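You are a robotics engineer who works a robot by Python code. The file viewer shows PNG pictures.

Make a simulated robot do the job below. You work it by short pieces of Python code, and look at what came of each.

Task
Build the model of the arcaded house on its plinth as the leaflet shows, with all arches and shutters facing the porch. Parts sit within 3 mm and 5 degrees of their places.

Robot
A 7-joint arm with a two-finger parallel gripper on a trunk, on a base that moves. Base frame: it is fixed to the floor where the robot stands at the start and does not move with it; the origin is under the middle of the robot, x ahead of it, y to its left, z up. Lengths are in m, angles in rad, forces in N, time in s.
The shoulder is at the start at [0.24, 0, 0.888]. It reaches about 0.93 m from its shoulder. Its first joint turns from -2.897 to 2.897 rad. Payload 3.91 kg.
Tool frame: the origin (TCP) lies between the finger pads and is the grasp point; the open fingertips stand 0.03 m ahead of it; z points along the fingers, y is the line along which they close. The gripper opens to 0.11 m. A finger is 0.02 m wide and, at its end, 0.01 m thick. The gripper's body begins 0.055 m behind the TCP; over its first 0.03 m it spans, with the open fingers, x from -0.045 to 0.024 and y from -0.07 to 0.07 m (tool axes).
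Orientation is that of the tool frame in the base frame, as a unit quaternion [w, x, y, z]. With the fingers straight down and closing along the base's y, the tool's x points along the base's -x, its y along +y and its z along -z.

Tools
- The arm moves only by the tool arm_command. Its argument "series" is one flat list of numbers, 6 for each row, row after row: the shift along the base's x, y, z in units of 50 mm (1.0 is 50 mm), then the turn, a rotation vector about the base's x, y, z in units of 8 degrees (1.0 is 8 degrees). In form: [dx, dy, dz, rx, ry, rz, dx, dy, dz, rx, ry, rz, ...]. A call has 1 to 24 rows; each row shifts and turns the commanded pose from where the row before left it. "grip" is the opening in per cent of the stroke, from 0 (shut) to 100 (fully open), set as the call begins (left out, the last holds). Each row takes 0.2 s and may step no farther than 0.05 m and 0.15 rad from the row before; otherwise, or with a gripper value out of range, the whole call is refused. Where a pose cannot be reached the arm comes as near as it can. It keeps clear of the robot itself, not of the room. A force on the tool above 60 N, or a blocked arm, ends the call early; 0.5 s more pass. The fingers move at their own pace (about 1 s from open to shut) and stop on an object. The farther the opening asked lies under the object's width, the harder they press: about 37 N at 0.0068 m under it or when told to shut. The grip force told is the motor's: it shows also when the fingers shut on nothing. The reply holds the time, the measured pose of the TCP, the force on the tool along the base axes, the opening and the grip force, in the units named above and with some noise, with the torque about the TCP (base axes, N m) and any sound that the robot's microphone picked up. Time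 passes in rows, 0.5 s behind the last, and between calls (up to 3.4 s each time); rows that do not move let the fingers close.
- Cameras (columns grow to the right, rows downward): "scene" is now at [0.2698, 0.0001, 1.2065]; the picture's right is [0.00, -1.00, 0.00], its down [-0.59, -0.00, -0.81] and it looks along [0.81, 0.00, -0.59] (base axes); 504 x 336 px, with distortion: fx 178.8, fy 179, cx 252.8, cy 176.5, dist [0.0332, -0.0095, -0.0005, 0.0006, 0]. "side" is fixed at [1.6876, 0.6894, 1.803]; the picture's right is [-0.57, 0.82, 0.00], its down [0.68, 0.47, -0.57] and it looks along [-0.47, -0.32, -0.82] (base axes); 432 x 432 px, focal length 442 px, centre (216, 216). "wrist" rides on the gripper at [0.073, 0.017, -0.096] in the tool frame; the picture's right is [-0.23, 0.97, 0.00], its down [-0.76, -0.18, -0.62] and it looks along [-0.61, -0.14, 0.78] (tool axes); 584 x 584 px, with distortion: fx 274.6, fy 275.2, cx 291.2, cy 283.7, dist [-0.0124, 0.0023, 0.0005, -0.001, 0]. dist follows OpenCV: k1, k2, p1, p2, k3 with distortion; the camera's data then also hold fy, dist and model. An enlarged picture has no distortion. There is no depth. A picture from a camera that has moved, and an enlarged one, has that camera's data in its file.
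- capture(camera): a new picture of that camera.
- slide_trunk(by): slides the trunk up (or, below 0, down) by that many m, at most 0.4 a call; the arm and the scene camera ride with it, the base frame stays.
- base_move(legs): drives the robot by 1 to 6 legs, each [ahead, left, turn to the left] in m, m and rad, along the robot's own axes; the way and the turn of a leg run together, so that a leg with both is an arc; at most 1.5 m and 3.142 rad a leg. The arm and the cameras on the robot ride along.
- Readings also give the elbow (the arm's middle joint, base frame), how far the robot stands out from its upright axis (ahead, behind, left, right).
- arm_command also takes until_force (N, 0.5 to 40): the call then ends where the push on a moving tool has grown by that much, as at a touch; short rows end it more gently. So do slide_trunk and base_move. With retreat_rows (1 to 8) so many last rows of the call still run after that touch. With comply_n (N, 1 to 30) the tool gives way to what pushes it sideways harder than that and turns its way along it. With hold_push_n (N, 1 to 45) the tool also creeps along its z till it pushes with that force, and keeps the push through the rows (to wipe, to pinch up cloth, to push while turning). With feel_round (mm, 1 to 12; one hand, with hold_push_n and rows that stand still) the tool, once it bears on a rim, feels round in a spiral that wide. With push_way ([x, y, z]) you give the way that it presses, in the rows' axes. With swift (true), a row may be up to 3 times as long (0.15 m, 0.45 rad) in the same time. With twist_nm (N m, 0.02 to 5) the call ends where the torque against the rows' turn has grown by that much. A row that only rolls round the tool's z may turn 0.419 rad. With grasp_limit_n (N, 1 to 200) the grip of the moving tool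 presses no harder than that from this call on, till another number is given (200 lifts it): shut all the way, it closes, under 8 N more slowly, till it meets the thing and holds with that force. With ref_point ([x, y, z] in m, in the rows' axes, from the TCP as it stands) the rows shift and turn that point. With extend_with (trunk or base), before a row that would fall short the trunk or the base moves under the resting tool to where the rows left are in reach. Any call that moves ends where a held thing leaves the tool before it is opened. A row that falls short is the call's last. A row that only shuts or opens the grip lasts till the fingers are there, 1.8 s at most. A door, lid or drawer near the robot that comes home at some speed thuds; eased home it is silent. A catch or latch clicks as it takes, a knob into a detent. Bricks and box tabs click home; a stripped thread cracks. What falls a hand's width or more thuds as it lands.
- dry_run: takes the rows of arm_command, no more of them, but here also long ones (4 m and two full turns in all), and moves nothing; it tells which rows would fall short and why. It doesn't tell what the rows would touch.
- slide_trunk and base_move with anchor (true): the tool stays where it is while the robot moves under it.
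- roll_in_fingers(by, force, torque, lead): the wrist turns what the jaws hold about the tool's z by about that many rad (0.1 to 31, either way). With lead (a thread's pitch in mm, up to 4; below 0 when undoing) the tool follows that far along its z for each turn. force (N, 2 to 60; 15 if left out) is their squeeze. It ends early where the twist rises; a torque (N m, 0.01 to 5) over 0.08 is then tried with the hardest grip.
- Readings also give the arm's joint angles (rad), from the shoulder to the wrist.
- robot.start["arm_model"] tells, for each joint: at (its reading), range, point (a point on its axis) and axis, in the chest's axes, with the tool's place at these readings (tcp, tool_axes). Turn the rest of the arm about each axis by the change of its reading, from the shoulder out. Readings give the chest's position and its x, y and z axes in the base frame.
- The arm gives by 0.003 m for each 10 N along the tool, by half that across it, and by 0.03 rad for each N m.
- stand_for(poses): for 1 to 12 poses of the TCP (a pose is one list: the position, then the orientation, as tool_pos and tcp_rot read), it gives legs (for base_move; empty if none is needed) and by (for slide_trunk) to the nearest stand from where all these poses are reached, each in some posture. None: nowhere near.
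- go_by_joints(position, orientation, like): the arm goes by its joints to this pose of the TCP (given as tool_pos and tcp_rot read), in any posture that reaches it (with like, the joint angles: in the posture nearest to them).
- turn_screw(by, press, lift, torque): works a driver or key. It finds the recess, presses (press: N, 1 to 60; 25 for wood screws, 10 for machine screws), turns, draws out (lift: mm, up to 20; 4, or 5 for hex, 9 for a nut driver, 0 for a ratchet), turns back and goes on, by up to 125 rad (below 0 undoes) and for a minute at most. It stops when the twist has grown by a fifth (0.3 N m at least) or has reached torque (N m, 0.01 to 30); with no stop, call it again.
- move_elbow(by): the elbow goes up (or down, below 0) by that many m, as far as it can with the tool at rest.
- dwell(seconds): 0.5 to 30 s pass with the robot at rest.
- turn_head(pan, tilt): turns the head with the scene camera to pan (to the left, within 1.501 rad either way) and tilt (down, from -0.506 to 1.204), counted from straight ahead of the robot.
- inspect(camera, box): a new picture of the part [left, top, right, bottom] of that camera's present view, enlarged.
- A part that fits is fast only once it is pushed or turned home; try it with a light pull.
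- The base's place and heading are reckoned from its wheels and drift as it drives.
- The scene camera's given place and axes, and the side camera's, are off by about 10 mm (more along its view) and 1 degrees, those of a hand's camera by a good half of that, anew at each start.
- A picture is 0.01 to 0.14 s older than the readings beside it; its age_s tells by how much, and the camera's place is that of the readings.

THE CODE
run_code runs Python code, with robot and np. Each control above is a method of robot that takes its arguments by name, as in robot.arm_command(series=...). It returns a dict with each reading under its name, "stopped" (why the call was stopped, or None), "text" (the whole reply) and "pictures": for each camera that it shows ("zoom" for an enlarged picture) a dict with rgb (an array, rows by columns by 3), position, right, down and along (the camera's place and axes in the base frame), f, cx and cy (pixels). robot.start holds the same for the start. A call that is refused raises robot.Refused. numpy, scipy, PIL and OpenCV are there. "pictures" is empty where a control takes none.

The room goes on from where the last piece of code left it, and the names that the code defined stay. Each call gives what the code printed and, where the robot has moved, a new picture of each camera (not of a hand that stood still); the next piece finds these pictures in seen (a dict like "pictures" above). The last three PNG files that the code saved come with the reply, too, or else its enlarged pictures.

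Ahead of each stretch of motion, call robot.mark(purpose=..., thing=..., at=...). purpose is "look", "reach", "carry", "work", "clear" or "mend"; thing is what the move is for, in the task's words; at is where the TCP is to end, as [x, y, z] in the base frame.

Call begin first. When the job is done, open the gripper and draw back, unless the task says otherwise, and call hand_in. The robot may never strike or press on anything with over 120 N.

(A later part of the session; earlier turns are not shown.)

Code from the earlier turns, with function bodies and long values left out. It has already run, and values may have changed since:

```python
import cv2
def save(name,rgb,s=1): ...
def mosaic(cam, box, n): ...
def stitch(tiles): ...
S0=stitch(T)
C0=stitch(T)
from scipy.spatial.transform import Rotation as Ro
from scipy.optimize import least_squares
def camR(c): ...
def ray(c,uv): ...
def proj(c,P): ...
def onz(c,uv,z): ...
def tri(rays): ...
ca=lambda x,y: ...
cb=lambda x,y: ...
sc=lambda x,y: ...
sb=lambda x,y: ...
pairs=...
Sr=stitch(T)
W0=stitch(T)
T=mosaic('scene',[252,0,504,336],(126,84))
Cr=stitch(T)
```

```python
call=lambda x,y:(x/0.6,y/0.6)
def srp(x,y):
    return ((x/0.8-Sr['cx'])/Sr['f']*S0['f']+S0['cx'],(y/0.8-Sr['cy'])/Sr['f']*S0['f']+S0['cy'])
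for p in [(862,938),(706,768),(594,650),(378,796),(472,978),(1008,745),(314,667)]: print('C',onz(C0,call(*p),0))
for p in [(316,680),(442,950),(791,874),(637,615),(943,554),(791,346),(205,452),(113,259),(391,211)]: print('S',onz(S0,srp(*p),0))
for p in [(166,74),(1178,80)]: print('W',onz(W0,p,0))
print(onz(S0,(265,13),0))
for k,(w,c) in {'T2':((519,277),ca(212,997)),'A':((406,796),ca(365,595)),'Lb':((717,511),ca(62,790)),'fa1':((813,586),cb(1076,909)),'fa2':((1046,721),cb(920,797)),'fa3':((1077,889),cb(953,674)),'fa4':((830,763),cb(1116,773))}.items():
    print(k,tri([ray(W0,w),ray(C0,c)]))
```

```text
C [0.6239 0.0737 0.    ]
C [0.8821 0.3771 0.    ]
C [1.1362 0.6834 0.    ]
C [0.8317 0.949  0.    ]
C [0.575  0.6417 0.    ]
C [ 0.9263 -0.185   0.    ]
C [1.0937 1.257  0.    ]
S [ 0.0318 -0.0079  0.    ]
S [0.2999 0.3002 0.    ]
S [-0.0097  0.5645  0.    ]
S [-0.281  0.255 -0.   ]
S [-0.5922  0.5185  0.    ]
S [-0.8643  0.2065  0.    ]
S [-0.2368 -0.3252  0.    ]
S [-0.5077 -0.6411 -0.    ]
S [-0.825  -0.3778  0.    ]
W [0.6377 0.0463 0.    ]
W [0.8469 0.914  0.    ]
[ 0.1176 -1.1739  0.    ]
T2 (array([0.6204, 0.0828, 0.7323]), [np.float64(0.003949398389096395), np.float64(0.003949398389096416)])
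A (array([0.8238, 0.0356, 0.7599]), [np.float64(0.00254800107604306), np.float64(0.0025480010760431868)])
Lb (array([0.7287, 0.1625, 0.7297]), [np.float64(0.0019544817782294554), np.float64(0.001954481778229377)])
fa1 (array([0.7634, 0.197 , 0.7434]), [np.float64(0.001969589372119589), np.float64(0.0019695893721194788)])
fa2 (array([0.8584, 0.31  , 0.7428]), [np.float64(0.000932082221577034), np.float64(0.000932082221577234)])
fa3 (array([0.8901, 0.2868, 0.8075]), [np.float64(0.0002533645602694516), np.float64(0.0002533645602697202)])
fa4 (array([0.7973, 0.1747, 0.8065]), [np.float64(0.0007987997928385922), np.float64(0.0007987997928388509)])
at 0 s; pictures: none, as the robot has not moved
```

```python
def adj(c,x):
    d=dict(c); R=Ro.from_rotvec(x[3:6]).as_matrix()@camR(c)
    d.update(position=np.array(c['position'])+x[:3],right=R[:,0],down=R[:,1],along=R[:,2]); return d
gobs=[('C',call(706,768),1,0),('C',call(594,650),2,0),('C',call(378,796),2,1),('C',call(472,978),1,1),('C',call(1008,745),0,-1),('C',call(314,667),3,1),
('S',srp(442,950),0,1),('S',srp(316,680),-1,1),('S',srp(791,874),0,2),('S',srp(637,615),-1,2),('S',srp(943,554),-1,3),('S',srp(791,346),-2,3),('S',srp(205,452),-2,1),('S',srp(113,259),-3,1),('S',srp(391,211),-3,2),('S',(265,13),-3,-1),
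('W',(166,74),0,0),('W',(1178,80),2,1)]
obs=[]
for k,(a,b) in pairs.items():
    if k in('plc3',):continue
    obs+= [(k,'S',a),(k,'C',b)]
obs+=[('T2','W',(519,277)),('A','W',(406,796))]
for k,(w,c) in {'Lb':((717,511),ca(62,790)),'fa1':((813,586),cb(1076,909)),'fa2':((1046,721),cb(920,797)),'fa3':((1077,889),cb(953,674)),'fa4':((830,763),cb(1116,773))}.items():
    obs+=[(k,'W',w),(k,'C',c)]
names=sorted({o[0] for o in obs}); cams={'S':S0,'C':C0,'W':W0}
P0=np.array([tri([ray(cams[c],uv) for k,c,uv in obs if k==n])[0] for n in names])
def res(x,full=False):
    cs={k:adj(cams[k],x[6*i:6*i+6]) for i,k in enumerate('SCW')}
    gx,gy,ga,gp=x[18:22]; P=dict(zip(names,x[22:].reshape(-1,3)))
    r=[]
    for c,uv,i,j in gobs:
        p=[gx+gp*(i*np.cos(ga)-j*np.sin(ga)),gy+gp*(i*np.sin(ga)+j*np.cos(ga)),0]
        r+=list((proj(cs[c],p)[0]-uv)/2)
    for k,c,uv in obs: r+=list((proj(cs[c],P[k])[0]-uv)/1.5)
    for g in [['p1','p3','p4','p5','p6','q1','q2'],['T1','T2'],['A','B'],['C','N'],['L1','L2'],['r1','r2'],['plc','plc2'],['s4','s5','s6']]:
        z=np.array([P[k][2] for k in g]); r+=list((z-z.mean())/0.001)
    for i,s in enumerate([1,1,0.55]): r+=list(x[6*i:6*i+3]/(0.008*s))+list(x[6*i+3:6*i+6]/(0.012*s))
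    if full: return cs,P,np.array(r)
    return np.array(r)
sol=least_squares(res,np.r_[np.zeros(18),0.624,0.074,0.87,0.4,P0.ravel()],loss='soft_l1')
cs0,PP,rr=res(sol.x,True)
print(sol.x[:18].reshape(3,6),sol.x[18:22],np.degrees(sol.x[20])); print(np.round(rr,1))
for k in names: print(k,PP[k])
```

```text
[[ 0.0001 -0.0011 -0.0093  0.0074 -0.0086  0.0048]
 [ 0.0057 -0.0078  0.0027 -0.01   -0.0114 -0.0035]
 [-0.0015  0.0023  0.0033  0.0025 -0.0068  0.    ]] [0.6444 0.0514 0.8697 0.4027] 49.83225376924971
[-1.2  0.9 -0.9 -0.5  0.7 -0.8  0.9  0.2 -0.4 -0.1 -0.6  0.5 -0.2  0.6 -2.  -0.7  0.4  0.  -1.  -0.   0.2  0.  -0.2 -0.1  0.  -0.5  0.4 -0.5  0.8  0.7  0.2
  0.  -0.2 -0.1  0.1  0.2 -0.  -0.1 -0.  -0.1  0.2  0.2  0.4 -0.1  0.1  0.1  0.2 -0.  -0.  -0.  -0.1  0.  -0.1 -0.1 -0.2  0.   0.1  0.1  0.1 -0.1 -0.1 -0.
 -0.1  0.1 -0.1 -0.   0.5  0.  -0.   0.  -0.   0.1 -0.1 -0.  -0.2  0.2 -0.2 -0.1 -0.4  0.1 -0.1 -0.  -0.2  0.1 -0.1 -0.  -0.2  0.1  0.2  0.2  0.4 -0.4 -0.7
 -0.1 -0.6  0.2  0.  -0.  -0.  -0.1  0.1  0.   0.3  0.   0.3 -0.   0.6 -0.2  0.2  0.2  0.3 -0.2  0.2  0.1  0.3 -0.2  0.2  0.   0.3  0.  -0.3 -0.1 -1.1  0.1
 -0.  -0.   0.3 -0.  -0.4 -0.3 -0.5 -0.8  0.1  0.1  0.1  0.2  0.1  0.1  0.1  0.2  0.   0.   0.   0.1  0.1  0.1  0.1  0.2 -0.1  0.1  0.1 -0.  -0.1 -0.   0.
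 -0.1  0.1 -0.1  0.1  0.1 -0.1  0.1 -0.1 -0.1  0.1  0.  -0.   0.   0.  -0.1  0.  -0.1 -1.2  0.6 -0.7  0.4  0.7 -1.   0.3 -0.8 -1.  -0.3 -0.3  0.5  0.7  0.4
 -1.   0. ]
A [0.7614 0.0187 0.8285]
B [ 1.0232 -0.1456  0.8287]
C [1.1751 0.0775 0.8283]
L1 [1.0804 0.3588 1.0444]
L2 [1.2721 0.4082 1.0441]
Lb [0.6962 0.1346 0.7841]
N [1.2461 0.6874 0.8281]
T1 [ 1.0555 -0.3157  0.7788]
T2 [0.6035 0.066  0.779 ]
fa1 [0.7265 0.165  0.7963]
fa2 [0.811  0.2653 0.7959]
fa3 [0.8377 0.2443 0.8542]
fa4 [0.7534 0.1439 0.8549]
p1 [ 0.913  -0.0797  0.7996]
p3 [ 0.9582 -0.0344  0.7998]
p4 [ 0.9836 -0.0092  0.7998]
p5 [1.0029 0.0107 0.7997]
p6 [1.0287 0.0359 0.7996]
plc [ 0.9107 -0.1309  0.7957]
plc2 [1.0793 0.0377 0.7956]
q1 [0.9191 0.0027 0.7997]
q2 [0.9462 0.0301 0.7997]
r1 [1.1081 0.5839 0.7926]
r2 [1.131  0.6113 0.7927]
s4 [ 1.2221 -0.0183  0.7931]
s5 [1.2398 0.0025 0.7931]
s6 [1.2632 0.0298 0.793 ]
at 0 s; pictures: none, as the robot has not moved
```

```python
TA=0.8697; TO=np.array([0.6035,0.066]); TZ=0.779
def t2b(u,v,z=0): return np.array([TO[0]+u*np.cos(TA)-v*np.sin(TA),TO[1]+u*np.sin(TA)+v*np.cos(TA),z])
def b2t(P):
    d=np.array(P[:2])-TO; return np.array([d[0]*np.cos(TA)+d[1]*np.sin(TA),-d[0]*np.sin(TA)+d[1]*np.cos(TA),*P[2:]])
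Sa,Ca=cs0['S'],cs0['C']
def T_(c,uv,z): return b2t(onz(c,uv,z))
parts={'A':[(763,98),(771,153),(880,90)],'B':[(223,243),(308,223),(338,311),(249,333)],'C':[(340,633),(427,591),(499,688),(411,731)],
'D':[sb(142,499),sb(259,492),sb(257,663),sb(134,669)],'E':[sb(861,49),sb(951,96),sb(892,190)],'N':[sc(631,566),sc(720,689),sc(622,744),sc(535,624)]}
for k,v in parts.items():
    Q=np.array([T_(Sa,p,0.8245) for p in v]);print(k,Q[:,:2].tolist().__repr__()[:0],np.round(Q[:,:2],3).tolist(),np.round(np.linalg.norm(np.diff(Q,axis=0),axis=1),4))
for k,v,z in [('plinth',[(448,209),(673,183),(737,504),(490,536)],0.7955),('slab',[(133,506),(236,487),(289,805),(176,826)],0.789),('roof',[sc(416,140),sc(526,115),sc(713,529),sc(595,561)],0.795),('turret',[sb(303,339),sb(373,293),sb(455,401),sb(385,445)],0.81),('porch',[sc(737,848),sc(843,972),sc(748,1048),sc(643,920)],0.787),('col1',[(123,224)],0.83),('col2',[sb(472,487)],0.83)]:
    Q=np.array([T_(Sa,p,z) for p in v]);print(k,np.round(Q[:,:2],3).tolist(),np.round(np.linalg.norm(np.diff(Q,axis=0),axis=1),4))
for k in names: print(k,b2t(PP[k]))
print('robot',b2t([0,0,0]))
print('stool feet',[T_(Ca,call(*p),0) for p in [(465,648),(365,608),(571,552),(477,523)]])
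print('stool top',[T_(Ca,call(*p),0.47) for p in [(302,450),(475,410),(390,390),(380,478)]])
print('table2 legs',[T_(Ca,call(*p),0) for p in [(170,797),(135,672)]],'table legs',[T_(Ca,call(*p),0) for p in [(852,948),(1028,707),(462,517)]])
print('table2 edge',[T_(Ca,call(*p),TZ) for p in [(358,284),(0,380),(287,228)]])
print('bin',[T_(Sa,srp(*p),0) for p in [(300,213),(350,210),(760,143),(122,135),(1030,100)]])
print('wall',[T_(Ca,call(*p),0) for p in [(1045,700),(1170,770)]])
print('leaflet2',[T_(Ca,cb(*p),TZ+0.004) for p in [(548,383),(697,656),(1132,975)]],[T_(Sa,p,TZ+.003) for p in [(735,259),(945,878),sb(586,393),sc(325,302)]])
```

```text
A  [[0.037, -0.182], [0.081, -0.188], [0.047, -0.118]] [0.0448 0.0781]
B  [[0.076, -0.482], [0.072, -0.437], [0.141, -0.431], [0.145, -0.478]] [0.0454 0.0692 0.0464]
C  [[0.352, -0.462], [0.337, -0.418], [0.403, -0.396], [0.418, -0.439]] [0.0462 0.0698 0.0456]
D  [[0.711, -0.515], [0.72, -0.47], [0.789, -0.483], [0.779, -0.528]] [0.0458 0.0698 0.0463]
E  [[0.581, -0.179], [0.614, -0.149], [0.653, -0.188]] [0.045  0.0546]
N  [[0.856, -0.074], [0.911, -0.061], [0.921, -0.105], [0.869, -0.119]] [0.0558 0.0451 0.0538]
plinth [[0.047, -0.362], [0.058, -0.239], [0.296, -0.259], [0.285, -0.382]] [0.1237 0.2383 0.1237]
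slab [[0.214, -0.552], [0.214, -0.5], [0.418, -0.501], [0.416, -0.554]] [0.0517 0.2036 0.0521]
roof [[0.638, -0.077], [0.638, -0.026], [0.84, -0.026], [0.841, -0.077]] [0.0517 0.2027 0.0511]
turret [[0.65, -0.441], [0.637, -0.409], [0.694, -0.387], [0.706, -0.418]] [0.035  0.0616 0.0336]
porch [[0.959, -0.066], [1.011, -0.047], [1.027, -0.092], [0.975, -0.111]] [0.0554 0.0477 0.0554]
col1 [[0.054, -0.531]] []
col2 [[0.742, -0.389]] []
A [ 0.0657 -0.1512  0.8285]
B [ 0.1091 -0.4572  0.8287]
C [ 0.3775 -0.4293  0.8283]
L1 [ 0.5313 -0.1755  1.0444]
L2 [ 0.6927 -0.2901  1.0441]
Lb [ 0.1122 -0.0266  0.7841]
N [ 0.8893 -0.0902  0.8281]
T1 [-0.0002 -0.5916  0.7788]
T2 [ 0.    -0.     0.779]
fa1 [ 0.1549 -0.0301  0.7963]
fa2 [ 0.2862 -0.03    0.7959]
fa3 [ 0.2874 -0.064   0.8542]
fa4 [ 0.1562 -0.0643  0.8549]
p1 [ 0.0883 -0.3304  0.7996]
p3 [ 0.152  -0.3358  0.7998]
p4 [ 0.1877 -0.339   0.7998]
p5 [ 0.2154 -0.3409  0.7997]
p6 [ 0.2513 -0.3443  0.7996]
plc [ 0.0477 -0.3617  0.7957]
plc2 [ 0.2853 -0.3818  0.7956]
q1 [ 0.1552 -0.282   0.7997]
q2 [ 0.1936 -0.285   0.7997]
r1 [ 0.7212 -0.0515  0.7926]
r2 [ 0.7569 -0.0514  0.7927]
s4 [ 0.3346 -0.5271  0.7931]
s5 [ 0.3619 -0.5271  0.7931]
s6 [ 0.3979 -0.5275  0.793 ]
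robot [-0.4397  0.4186  0.    ]
stool feet [array([1.0342, 0.1366, 0.    ]), array([1.3237, 0.2403, 0.    ]), array([ 1.137 , -0.1534,  0.    ]), array([ 1.4276, -0.0442,  0.    ])]
stool top [array([1.2204, 0.18  , 0.47  ]), array([ 1.1222, -0.0846,  0.47  ]), array([1.3389, 0.0003, 0.47  ]), array([1.0181, 0.1143, 0.47  ])]
table2 legs [array([1.0972, 0.601 , 0.    ]), array([1.4909, 0.6036, 0.    ])] table legs [array([ 0.0201, -0.0216,  0.    ]), array([ 0.0272, -0.5368,  0.    ]), array([ 1.4825, -0.028 ,  0.    ])]
table2 edge [array([1.0823, 0.0036, 0.779 ]), array([1.0583, 0.3927, 0.779 ]), array([1.5138, 0.0042, 0.779 ])]
bin [array([-1.2236,  0.6404,  0.    ]), array([-1.2124,  0.7097,  0.    ]), array([-1.2115,  1.3308,  0.    ]), array([-1.4618,  0.4545,  0.    ]), array([-1.2083,  1.7593, -0.    ])]
wall [array([ 0.009 , -0.5727,  0.    ]), array([-0.2423, -0.5986,  0.    ])]
leaflet2 [array([ 1.1154, -0.1564,  0.783 ]), array([ 0.5363, -0.0262,  0.783 ]), array([ 0.1136, -0.0273,  0.783 ])] [array([ 0.1109, -0.2166,  0.782 ]), array([ 0.5304, -0.2166,  0.782 ]), array([ 0.6909, -0.3314,  0.782 ]), array([ 0.6972, -0.139 ,  0.782 ])]
at 0 s; pictures: none, as the robot has not moved
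```

```python
Cra=adj(Cr,sol.x[6:12]); tp0=np.array(robot.start['tool_pos'])
def onx(c,uv,x):
    o,d=ray(c,uv); return o+d*(x-o[0])/d[0]
def tl(px,xt):
    P=onx(Cra,np.array(px)/0.8,tp0[0]-xt)-tp0; return np.array([-P[0],P[1],-P[2]])
for n,px,xt in [('tipL',(37,591),0),('tipR',(243,592),0),('rail bl',(58,470),.024),('rail br',(296,470),.024),('rail tl',(58,433),.024),('white bl',(57,428),.026),('white br',(300,428),.026),('white tl',(53,365),.026),('white tr',(311,380),.026),('carL',(23,470),.012),('carR',(310,470),.012),('flL',(107,305),0),('flR',(274,305),0),('j6L',(107,260),0),('j6R',(283,260),0),('wrL',(112,90),0),('wrtop',(180,50),0.05),('wrR',(347,30),-0.02),('cam1',(143,425),.08),('cam2',(205,444),.08),('cam3',(233,355),.105),('cam4',(160,342),.105),('fa1',(470,110),-0.03),('fa2',(355,262),-0.03)]:
    print(n,tl(px,xt))
print('feet',[onz(Sa,srp(*p),0.02) for p in [(291,508),(521,612),(414,768)]])
print('strut feet',[T_(Sa,p,TZ+.003) for p in [(792,362),(921,733),sb(654,572),sb(817,541)]])
# strut top on the board's back
def onplane(c,uv,p0,n):
    o,d=ray(c,uv); return o+d*((p0-o)@n)/(d@n)
Uv=np.array([np.cos(TA),np.sin(TA),0]);Vv=np.array([-np.sin(TA),np.cos(TA),0])
for px,f in [((895,62),(792,362)),((1050,445),(921,733)),(sb(777,372),sb(654,572))]:
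    print(b2t(onplane(Sa,px,onz(Sa,f,TZ+.003),Uv)))
print('leaflet top near corner',b2t(onz(Ca,call(849,216),1.044)))
T=mosaic('scene',[252,56,378,196],(63,42)); Ch=stitch(T); save('c_h.png',Ch['rgb'])
print(robot.dry_run(series=[0,0,1,0,0,0])['text'])
```

```text
tipL [-0.      0.0588  0.0328]
tipR [-0.     -0.0643  0.0326]
rail bl [ 0.024   0.0536 -0.0588]
rail br [ 0.024  -0.0587 -0.0598]
rail tl [ 0.024   0.0547 -0.0773]
white bl [ 0.026   0.0555 -0.0805]
white br [ 0.026  -0.0532 -0.0815]
white tl [ 0.026   0.0588 -0.1083]
white tr [ 0.026  -0.0514 -0.103 ]
carL [ 0.012   0.0696 -0.0527]
carR [ 0.012  -0.0723 -0.0539]
flL [-0.      0.0345 -0.1267]
flR [-0.     -0.0387 -0.1274]
j6L [-0.      0.0364 -0.1444]
j6R [-0.     -0.0376 -0.1451]
wrL [-0.      0.0407 -0.1999]
wrtop [ 0.05    0.0292 -0.2058]
wrR [-0.02   -0.0482 -0.2196]
cam1 [ 0.08    0.0309 -0.1041]
cam2 [ 0.08    0.0079 -0.0973]
cam3 [ 0.105   0.0149 -0.1352]
cam4 [ 0.105   0.036  -0.1386]
fa1 [-0.03   -0.1118 -0.197 ]
fa2 [-0.03   -0.0845 -0.1405]
feet [array([-0.135 , -0.1536,  0.02  ]), array([-0.1371,  0.1564,  0.02  ]), array([0.147 , 0.1705, 0.02  ])]
strut feet [array([ 0.1942, -0.2054,  0.782 ]), array([ 0.4475, -0.205 ,  0.782 ]), array([ 0.775, -0.324,  0.782]), array([ 0.7791, -0.2566,  0.782 ])]
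[ 0.1942 -0.151   0.9662]
[ 0.4475 -0.1521  0.9661]
[ 0.775  -0.2783  0.9383]
leaflet top near corner [ 0.1183 -0.181   1.044 ]
would fall short: row 1 (row 1: the arm would meet the robot's body; short by 0.05 m and 0.0 rad; another posture of the arm reaches the last pose; with extend_with the robot looks for a place from which the rows are in reach)
at 0 s; pictures: scene, wrist, side, c_h.png
```

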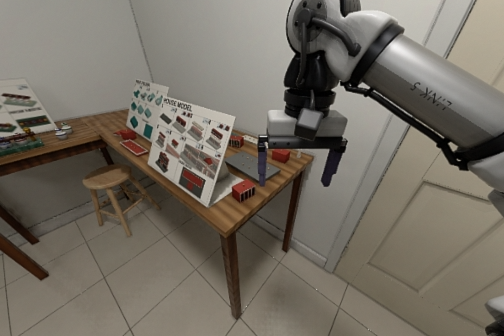

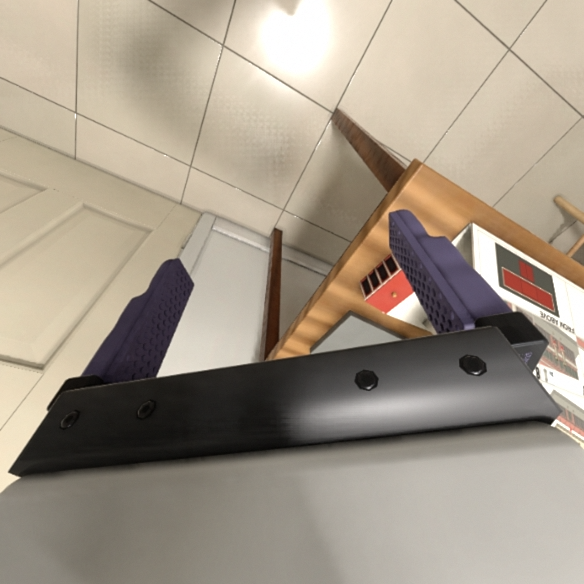

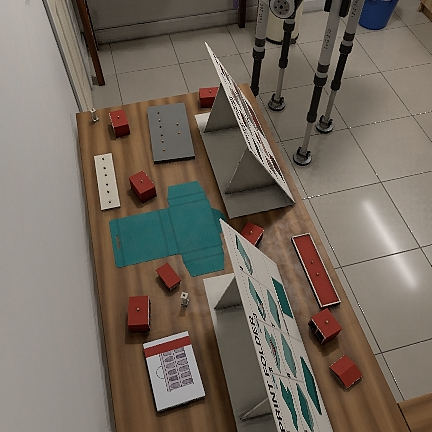

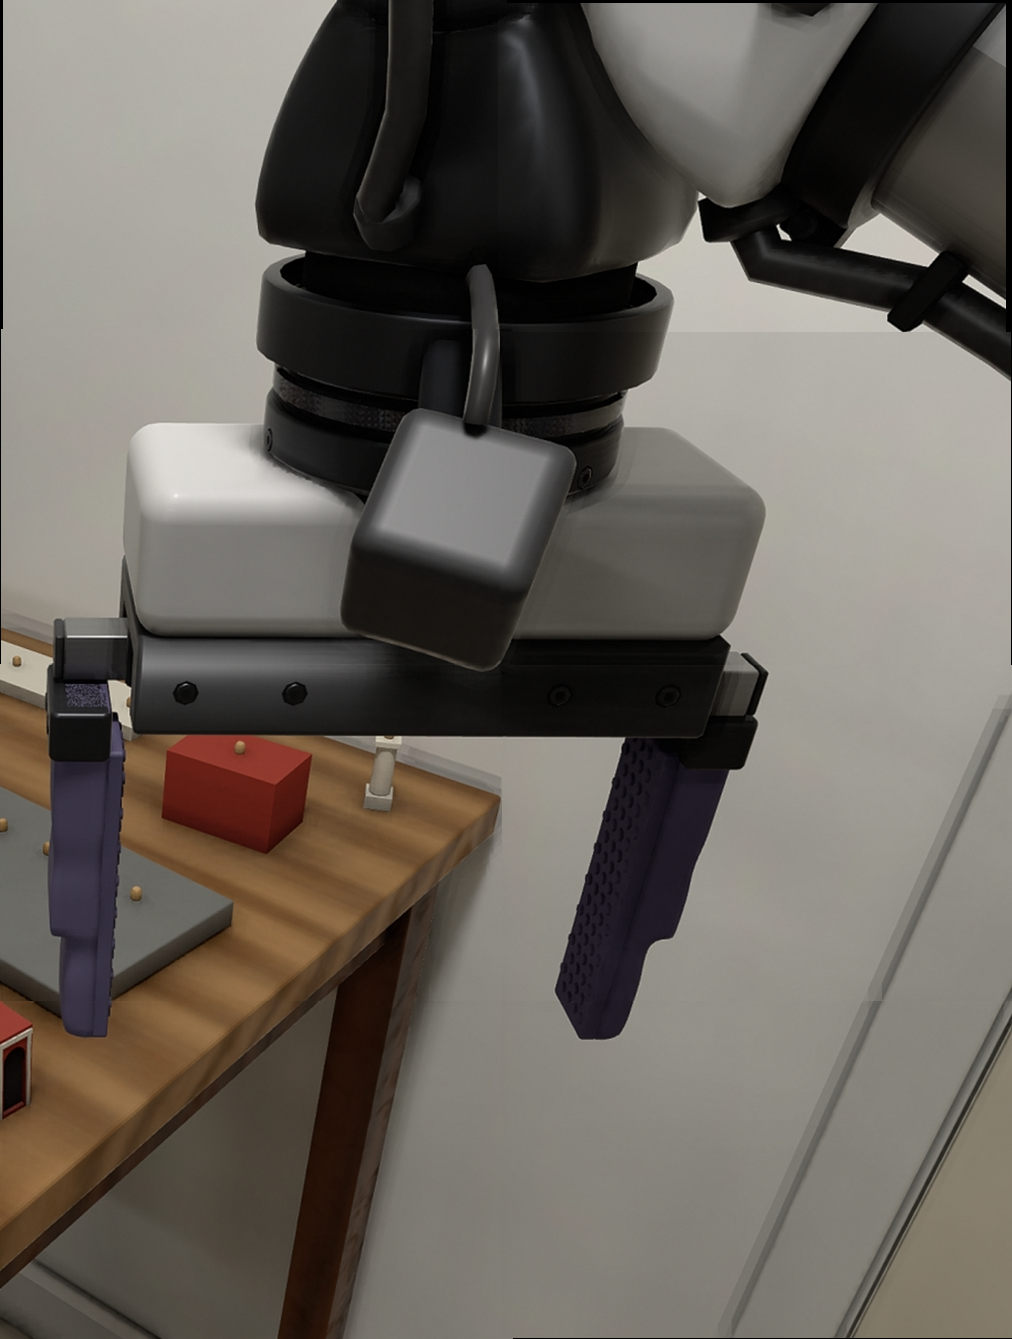

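```python
for i in range(5):
    r=robot.capture(camera='wrist'); p=r['pictures']['wrist']; print(r.keys() if i==0 else '',p['position'],p['along'])
for i in range(3):
    r=robot.dry_run(series=[0,0,0,0,0,0]); print({k:v for k,v in r.items() if k!='pictures'})
AM=robot.start['arm_model']
q0=np.array(AM['at']);AX=np.array(AM['axis']);AX/=np.linalg.norm(AX,axis=1)[:,None];PT=np.array(AM['point']);QR=np.array(AM['range'])
Rt0=Ro.from_matrix(np.array(AM['tool_axes']).T).as_matrix();tcp0=np.array(AM['tcp'])
def rod(a,t):
    K=np.array([[0,-a[2],a[1]],[a[2],0,-a[0]],[-a[1],a[0],0]]);return np.eye(3)+np.sin(t)*K+(1-np.cos(t))*K@K
def fk(q):
    R=np.eye(3);t=np.zeros(3);pts=[];axs=[]
    for i in range(7):
        pts.append(R@PT[i]+t);axs.append(R@AX[i])
        Ri=rod(AX[i],q[i]-q0[i]); t=R@(PT[i]-Ri@PT[i])+t; R=R@Ri
    return R@tcp0+t,R@Rt0,np.array(pts),np.array(axs)
print(fk(np.zeros(7)))
```

```text
dict_keys(['stopped', 'text', 'taken', 'pictures']) [ 0.4761 -0.0696  1.1217] [ 0.6069 -0.1423 -0.782 ]
 [ 0.4761 -0.0696  1.1217] [ 0.6069 -0.1423 -0.782 ]
 [ 0.4761 -0.0696  1.1217] [ 0.6069 -0.1423 -0.782 ]
 [ 0.4761 -0.0696  1.1217] [ 0.6069 -0.1423 -0.782 ]
 [ 0.4761 -0.0696  1.1217] [ 0.6069 -0.1423 -0.782 ]
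{'stopped': None, 'text': 'every row is in reach', 'every row is in reach': ''}
{'stopped': None, 'text': 'every row is in reach', 'every row is in reach': ''}
{'stopped': None, 'text': 'every row is in reach', 'every row is in reach': ''}
(array([ 0.1001,  0.0001, -0.9251]), array([[-1.    ,  0.0002,  0.0002],
       [ 0.0002,  1.    ,  0.0002],
       [-0.0002,  0.0002, -1.    ]]), array([[ 0.1   ,  0.    ,  0.1   ],
       [ 0.1   ,  0.    ,  0.    ],
       [ 0.1   ,  0.    , -0.108 ],
       [ 0.1353,  0.    , -0.36  ],
       [ 0.1   , -0.    , -0.4753],
       [ 0.1001,  0.    , -0.7201],
       [ 0.1001,  0.    , -0.7901]]), array([[ 0.    ,  0.    , -1.    ],
       [ 0.    , -1.    ,  0.    ],
       [ 0.    ,  0.    , -1.    ],
       [-0.0001, -1.    , -0.0001],
       [ 0.0001,  0.0001, -1.    ],
       [-0.0001, -1.    , -0.0001],
       [ 0.0002,  0.0002, -1.    ]]))
at 0 s; pictures: scene, wrist, side
```

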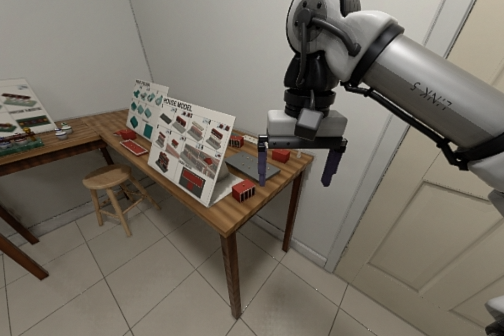

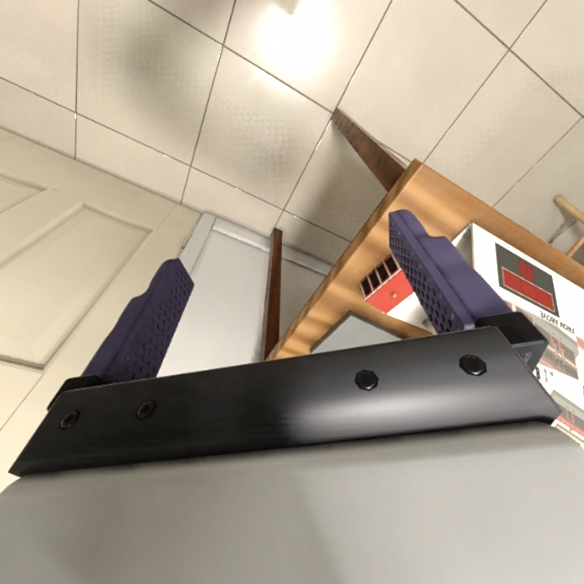

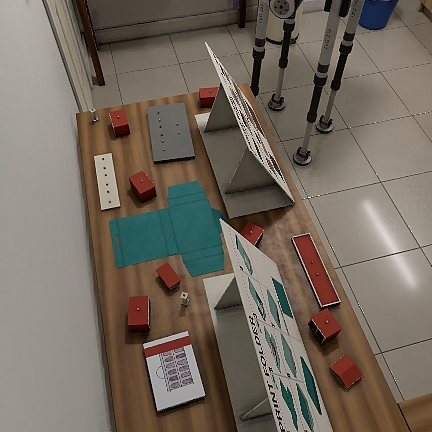

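```python
from scipy.optimize import brentq
Rz=lambda a:rod([0,0,1],a);Ry=lambda a:rod([0,1,0],a);Rx=lambda a:rod([1,0,0],a)
RT0=np.diag([-1.,1,-1])
def ik(p,R,sw):
    # p,R relative to the shoulder in chest axes; sw: 0 elbow up, +90deg elbow to the right
    W=p-0.205*R[:,2]; d=np.linalg.norm(W)
    wl=lambda q4:np.array([0.0353,0,-0.36])+Ry(-q4)@np.array([-0.0353,0,-0.36])
    if d>np.linalg.norm(wl(0.21)) or d<np.linalg.norm(wl(2.56)): return None
    q4=brentq(lambda a:np.linalg.norm(wl(a))-d,0.2,2.57)
    a=wl(q4)/d; y=np.array([0,1.,0]); b=np.cross(y,a)
    if b[0]>0 and q4<1.5: b=-b
    e=np.array([0,0,-0.36]); b=e-(e@a)*a; b/=np.linalg.norm(b)
    A=W/d; up=np.array([0,0,1.])-A[2]*A; up/=np.linalg.norm(up); rt=np.cross(A,up)
    B=np.cos(sw)*up+np.sin(sw)*rt
    R3=np.array([A,B,np.cross(A,B)]).T@np.array([a,b,np.cross(a,b)])
    e1=Ro.from_matrix(R3).as_euler('ZYZ'); e1=np.array([e1[0]+np.pi,-e1[1],e1[2]+np.pi])
    R4=R3@Ry(-q4); e2=Ro.from_matrix(R4.T@R@RT0.T).as_euler('ZYZ'); e2=np.array([e2[0]+np.pi,-e2[1],e2[2]+np.pi])
    q=np.r_[-e1,q4,-e2]; return (q+np.pi)%(2*np.pi)-np.pi
def swivel(q):
    _,_,P,_=fk(q); S=P[1];W=P[5]-S;A=W/np.linalg.norm(W); e=P[2]-S; e=e-(e@A)*A
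    up=np.array([0,0,1.])-A[2]*A; up/=np.linalg.norm(up); return np.arctan2(e@np.cross(A,up),e@up)
print(np.degrees(swivel(q0)),ik(tcp0-[0.1,0,0],Rt0,swivel(q0)),q0)
def toolR(psi,tilt=0):
    # psi: heading of tool x (camera side); tilt>0 leans the hand toward the camera side (deg)
    return Rz(np.radians(psi))@Ry(np.radians(tilt))@np.diag([1.,-1,-1])
# obstacle points in the table frame
def quad(a,b,c,st=0.008):
    a,b,c=map(np.array,(a,b,c));n=int(np.linalg.norm(b-a)/st)+2;m=int(np.linalg.norm(c-a)/st)+2
    s,t=np.meshgrid(np.linspace(0,1,n),np.linspace(0,1,m));return a+s.reshape(-1,1)*(b-a)+t.reshape(-1,1)*(c-a),s.ravel(),t.ravel()
def trg(a,b,c):
    P,s,t=quad(a,b,c);return P[s+t<=1.001]
OB={}
OB['leaf1']=np.vstack([quad((0.112,-0.027,0.78),(0.536,-0.027,0.78),(0.112,-0.18,1.046))[0]]+[trg((u,-0.03,0.78),(u,-0.207,0.78),(u,-0.148,0.975)) for u in(0.194,0.448)])
OB['leaf2']=np.vstack([quad((0.692,-0.14,0.78),(1.115,-0.14,0.78),(0.692,-0.292,1.046))[0]]+[trg((u,-0.143,0.78),(u,-0.325,0.78),(u,-0.262,0.975)) for u in(0.775,1.03)])
def sdbox(P,c,h): 
    d=np.abs(P-c)-h; return np.linalg.norm(np.maximum(d,0),axis=1)+np.minimum(d.max(1),0)
def sdcap(P,a,b,r):
    ab=b-a;t=np.clip((P-a)@ab/(ab@ab),0,1);return np.linalg.norm(P-a-t[:,None]*ab,axis=1)-r
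def handparts(w):
    f=w/2
    return [((0,f+.005,.02),(.01,.005,.01)),((0,-f-.005,.02),(.01,.005,.01)),((0,f+.008,-.03),(.012,.008,.04)),((0,-f-.008,-.03),(.012,.008,.04)),((-.0105,0,-.07),(.0345,.059,.015)),((-.005,0,-.1),(.036,.059,.016)),((.086,.02,-.112),(.021,.019,.026)),((.05,.01,-.125),(.03,.015,.012))]
def handsd(P,p,R,w):
    L=(P-p)@R
    d=np.min([sdbox(L,np.array(c),np.array(h)) for c,h in handparts(w)],axis=0)
    d=np.minimum(d,sdcap(L,np.array([0,0,-.145]),np.array([0,0,-.2]),0.04))
    return np.minimum(d,np.linalg.norm(L-[0,0,-.205],axis=1)-0.055)
def handwall(p,R,w,vw=-0.597):
    m=min((p+R@c)[1]-np.abs(R[1])@h for c,h in handparts(w)); return min(m,(p-0.205*R[:,2])[1]-0.055)-vw
RC=Rz(-np.pi/2) # chest axes in the table frame
def armclear(p,R,S,sw):
    q=ik(RC.T@(p-S),RC.T@R,np.radians(sw))
    if q is None: return None,None
    P=(fk(q)[2]-[0.1,0,0])@RC.T+S
    O=np.vstack([OB['leaf1'],OB['leaf2']])
    return q,min(sdcap(O,P[5],P[4],0.05).min(),sdcap(O,P[4],P[3],0.06).min(),sdcap(O,P[1],P[3],0.065).min())
def report(n,p,psi,tilt,S,w=0.075,sws=(20,40,60,80)):
    p=np.array(p);R=toolR(psi,tilt);O=np.vstack(list(OB.values()))
    s=f'{n:8s} psi {psi:5.0f} t {tilt:3.0f} hand {handsd(O,p,R,w).min()*1e3:4.0f} wall {handwall(p,R,w)*1e3:4.0f} d {np.linalg.norm(p-.205*R[:,2]-S):.3f} |'
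    for sw in sws:
        q,c=armclear(p,R,S,sw)
        s+= ' --' if q is None else f' sw{sw}: {c*1e3:4.0f} q2 {q[1]:.2f} q5 {q[4]:5.2f} q7 {q[6]:5.2f};'
    print(s)
S=np.array([0.42,0.125,1.15])
for a in [('A',(.064,-.151,.822),262,0),('A',(.064,-.151,.822),172,15),('A',(.064,-.151,.822),172,0),('plA',(.106,-.332,.838),85,15),('pl1',(.106,-.332,.838),175,0),('pl1',(.106,-.332,.838),-5,0),('pl3',(.233,-.343,.838),175,0),('B',(.109,-.457,.822),5,0),('B',(.109,-.457,.822),185,0),('slab',(.316,-.527,.811),180,0),('C',(.3775,-.429,.822),199,0),('D',(.75,-.5,.822),170,0),('D',(.75,-.5,.822),170,20),('E',(.617,-.184,.822),135,0),('E',(.617,-.184,.822),-45,0),('N',(.889,-.09,.822),14,0),('N',(.889,-.09,.822),194,0),('roof',(.739,-.051,.811),180,0),('tur',(.672,-.414,.812),201,0),('tur',(.672,-.414,.812),21,0),('col1',(.054,-.531,.84),90,20),('col2',(.742,-.389,.84),180,0),('porch',(.993,-.079,.811),110,0)]:
    report(*a,S)
```

```text
90.73780438402581 [ 1.3921  1.9945 -0.8459  1.923  -0.8543  2.0103 -2.2809] [ 1.3922  1.9947 -0.8461  1.9228 -0.8542  2.0099 -2.2813]
A        psi   262 t   0 hand   -5 wall  340 d 0.467 | sw20:    0 q2 2.21 q5 -0.84 q7 -0.09; sw40:    0 q2 2.05 q5 -1.25 q7  0.17; sw60:    0 q2 1.82 q5 -1.50 q7  0.25; sw80:    0 q2 1.56 q5 -1.70 q7  0.24;
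A        psi   172 t  15 hand   13 wall  384 d 0.506 | sw20:   52 q2 2.15 q5 -0.30 q7  0.93; sw40:   52 q2 2.00 q5 -0.79 q7  1.28; sw60:   52 q2 1.79 q5 -1.14 q7  1.48; sw80:   52 q2 1.54 q5 -1.40 q7  1.57;
A        psi   172 t   0 hand   -5 wall  381 d 0.467 | sw20:    0 q2 2.21 q5 -0.84 q7  1.48; sw40:    0 q2 2.05 q5 -1.25 q7  1.74; sw60:    0 q2 1.82 q5 -1.50 q7  1.82; sw80:    0 q2 1.56 q5 -1.70 q7  1.81;
plA      psi    85 t  15 hand   45 wall  231 d 0.522 | sw20:   28 q2 2.16 q5 -0.60 q7  3.02; sw40:   14 q2 2.01 q5 -1.20 q7 -2.86; sw60:   -3 q2 1.80 q5 -1.51 q7 -2.77; sw80:  -20 q2 1.56 q5 -1.72 q7 -2.78;
pl1      psi   175 t   0 hand   97 wall  202 d 0.565 | sw20:   68 q2 2.10 q5 -0.57 q7  1.45; sw40:   49 q2 1.97 q5 -1.00 q7  1.70; sw60:   25 q2 1.78 q5 -1.32 q7  1.82; sw80:   -1 q2 1.55 q5 -1.58 q7  1.85;
pl1      psi    -5 t   0 hand   97 wall  204 d 0.565 | sw20:   68 q2 2.10 q5 -0.57 q7 -1.69; sw40:   49 q2 1.97 q5 -1.00 q7 -1.44; sw60:   25 q2 1.78 q5 -1.32 q7 -1.33; sw80:   -1 q2 1.55 q5 -1.58 q7 -1.29;
pl3      psi   175 t   0 hand   98 wall  191 d 0.515 | sw20:   86 q2 2.18 q5 -0.66 q7  1.78; sw40:   68 q2 2.03 q5 -1.10 q7  2.05; sw60:   39 q2 1.82 q5 -1.39 q7  2.16; sw80:   -4 q2 1.57 q5 -1.62 q7  2.18;
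B        psi     5 t   0 hand  213 wall   77 d 0.671 | sw20:   89 q2 1.84 q5 -0.43 q7 -1.95; sw40:   63 q2 1.76 q5 -0.83 q7 -1.80; sw60:   28 q2 1.64 q5 -1.18 q7 -1.70; sw80:  -12 q2 1.49 q5 -1.50 q7 -1.66;
B        psi   185 t   0 hand  213 wall   79 d 0.671 | sw20:   89 q2 1.84 q5 -0.43 q7  1.19; sw40:   63 q2 1.76 q5 -0.83 q7  1.35; sw60:   28 q2 1.64 q5 -1.18 q7  1.44; sw80:  -12 q2 1.49 q5 -1.50 q7  1.48;
slab     psi   180 t   0 hand  288 wall   11 d 0.674 | sw20:   85 q2 1.81 q5 -0.43 q7  1.61; sw40:   68 q2 1.73 q5 -0.83 q7  1.76; sw60:   37 q2 1.62 q5 -1.18 q7  1.86; sw80:   -5 q2 1.47 q5 -1.51 q7  1.89;
C        psi   199 t   0 hand  180 wall  102 d 0.569 | sw20:  139 q2 2.07 q5 -0.58 q7  1.56; sw40:  115 q2 1.94 q5 -1.01 q7  1.81; sw60:   68 q2 1.75 q5 -1.33 q7  1.92; sw80:    6 q2 1.53 q5 -1.60 q7  1.95;
D        psi   170 t   0 hand  127 wall   31 d 0.717 | sw20:   26 q2 1.61 q5 -0.37 q7  2.31; sw40:   16 q2 1.57 q5 -0.74 q7  2.39; sw60:    4 q2 1.51 q5 -1.09 q7  2.44; sw80:  -10 q2 1.44 q5 -1.44 q7  2.46;
D        psi   170 t  20 hand  126 wall   35 d 0.680 | sw20:   79 q2 1.79 q5 -0.05 q7  2.08; sw40:   60 q2 1.72 q5 -0.51 q7  2.29; sw60:   33 q2 1.60 q5 -0.93 q7  2.44; sw80:   -1 q2 1.46 q5 -1.29 q7  2.52;
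E        psi   135 t   0 hand    6 wall  339 d 0.387 | sw20:   20 q2 2.28 q5 -1.23 q7 -2.27; sw40:    5 q2 2.10 q5 -1.50 q7 -2.14; sw60:  -14 q2 1.86 q5 -1.66 q7 -2.14; sw80:  -32 q2 1.57 q5 -1.79 q7 -2.19;
E        psi   -45 t   0 hand   12 wall  310 d 0.387 | sw20:   20 q2 2.28 q5 -1.23 q7  0.87; sw40:    5 q2 2.10 q5 -1.50 q7  1.01; sw60:  -14 q2 1.86 q5 -1.66 q7  1.00; sw80:  -32 q2 1.57 q5 -1.79 q7  0.95;
N        psi    14 t   0 hand    8 wall  439 d 0.530 | sw20:  116 q2 2.13 q5 -0.66 q7 -0.19; sw40:  116 q2 1.99 q5 -1.10 q7  0.08; sw60:   96 q2 1.78 q5 -1.40 q7  0.19; sw80:   22 q2 1.54 q5 -1.63 q7  0.20;
N        psi   194 t   0 hand    8 wall  442 d 0.530 | sw20:  116 q2 2.13 q5 -0.66 q7  2.96; sw40:  116 q2 1.99 q5 -1.10 q7 -3.06; sw60:   96 q2 1.78 q5 -1.40 q7 -2.96; sw80:   22 q2 1.54 q5 -1.63 q7 -2.94;
roof     psi   180 t   0 hand   41 wall  487 d 0.388 | sw20:  144 q2 2.25 q5 -1.30 q7 -2.49; sw40:  126 q2 2.08 q5 -1.54 q7 -2.39; sw60:   63 q2 1.84 q5 -1.69 q7 -2.41; sw80:  -10 q2 1.56 q5 -1.82 q7 -2.47;
tur      psi   201 t   0 hand   72 wall  117 d 0.610 | sw20:   55 q2 1.98 q5 -0.52 q7  1.96; sw40:   63 q2 1.87 q5 -0.95 q7  2.18; sw60:   63 q2 1.70 q5 -1.28 q7  2.29; sw80:   10 q2 1.50 q5 -1.57 q7  2.33;
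tur      psi    21 t   0 hand   72 wall  112 d 0.610 | sw20:   55 q2 1.98 q5 -0.52 q7 -1.18; sw40:   63 q2 1.87 q5 -0.95 q7 -0.96; sw60:   63 q2 1.70 q5 -1.28 q7 -0.85; sw80:   10 q2 1.50 q5 -1.57 q7 -0.81;
col1     psi    90 t  20 hand  232 wall   43 d 0.701 | sw20:   61 q2 1.73 q5 -0.19 q7  2.59; sw40:   42 q2 1.67 q5 -0.63 q7  2.74; sw60:   17 q2 1.58 q5 -1.02 q7  2.85; sw80:  -12 q2 1.47 q5 -1.38 q7  2.90;
col2     psi   180 t   0 hand   34 wall  149 d 0.616 | sw20:   30 q2 2.01 q5 -0.49 q7  2.42; sw40:   30 q2 1.90 q5 -0.91 q7  2.64; sw60:   29 q2 1.73 q5 -1.24 q7  2.75; sw80:   22 q2 1.54 q5 -1.54 q7  2.79;
porch    psi   110 t   0 hand   36 wall  456 d 0.623 | sw20:  120 q2 1.95 q5 -0.50 q7 -1.97; sw40:  120 q2 1.84 q5 -0.92 q7 -1.76; sw60:  113 q2 1.69 q5 -1.26 q7 -1.65; sw80:   65 q2 1.50 q5 -1.56 q7 -1.61;
at 0 s; pictures: none, as the robot has not moved
```

```python
def crop(c,x,y,w,h,s,g=1.0):
    im=c['rgb'][int(y):int(y+h),int(x):int(x+w)].astype(float)
    im=(255*(im/255)**g).astype(np.uint8)
    return cv2.resize(im,None,fx=s,fy=s,interpolation=cv2.INTER_CUBIC)
def zoomavg(cam,box,n=4):
    ps=[robot.inspect(camera=cam,box=box)['pictures']['zoom'] for i in range(n)]
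    d=dict(ps[0]); d['rgb']=np.mean([p['rgb'] for p in ps],axis=0).astype(np.uint8); return d
row1=np.hstack([crop(S0,370,1330,150,250,4,.55),crop(S0,190,200,150,250,4,.55)])
save('d1.png',row1)
save('d2.png',np.hstack([crop(S0,480,1120,240,310,3,.6),crop(S0,980,880,200,310,3,.6)]))
save('d3.png',np.hstack([crop(S0,1520,1670,240,250,3,.6),crop(C0,660,420,180,125,6,.7)[:, :700]]))
```

```text
at 0 s; pictures: d1.png, d2.png, d3.png
```

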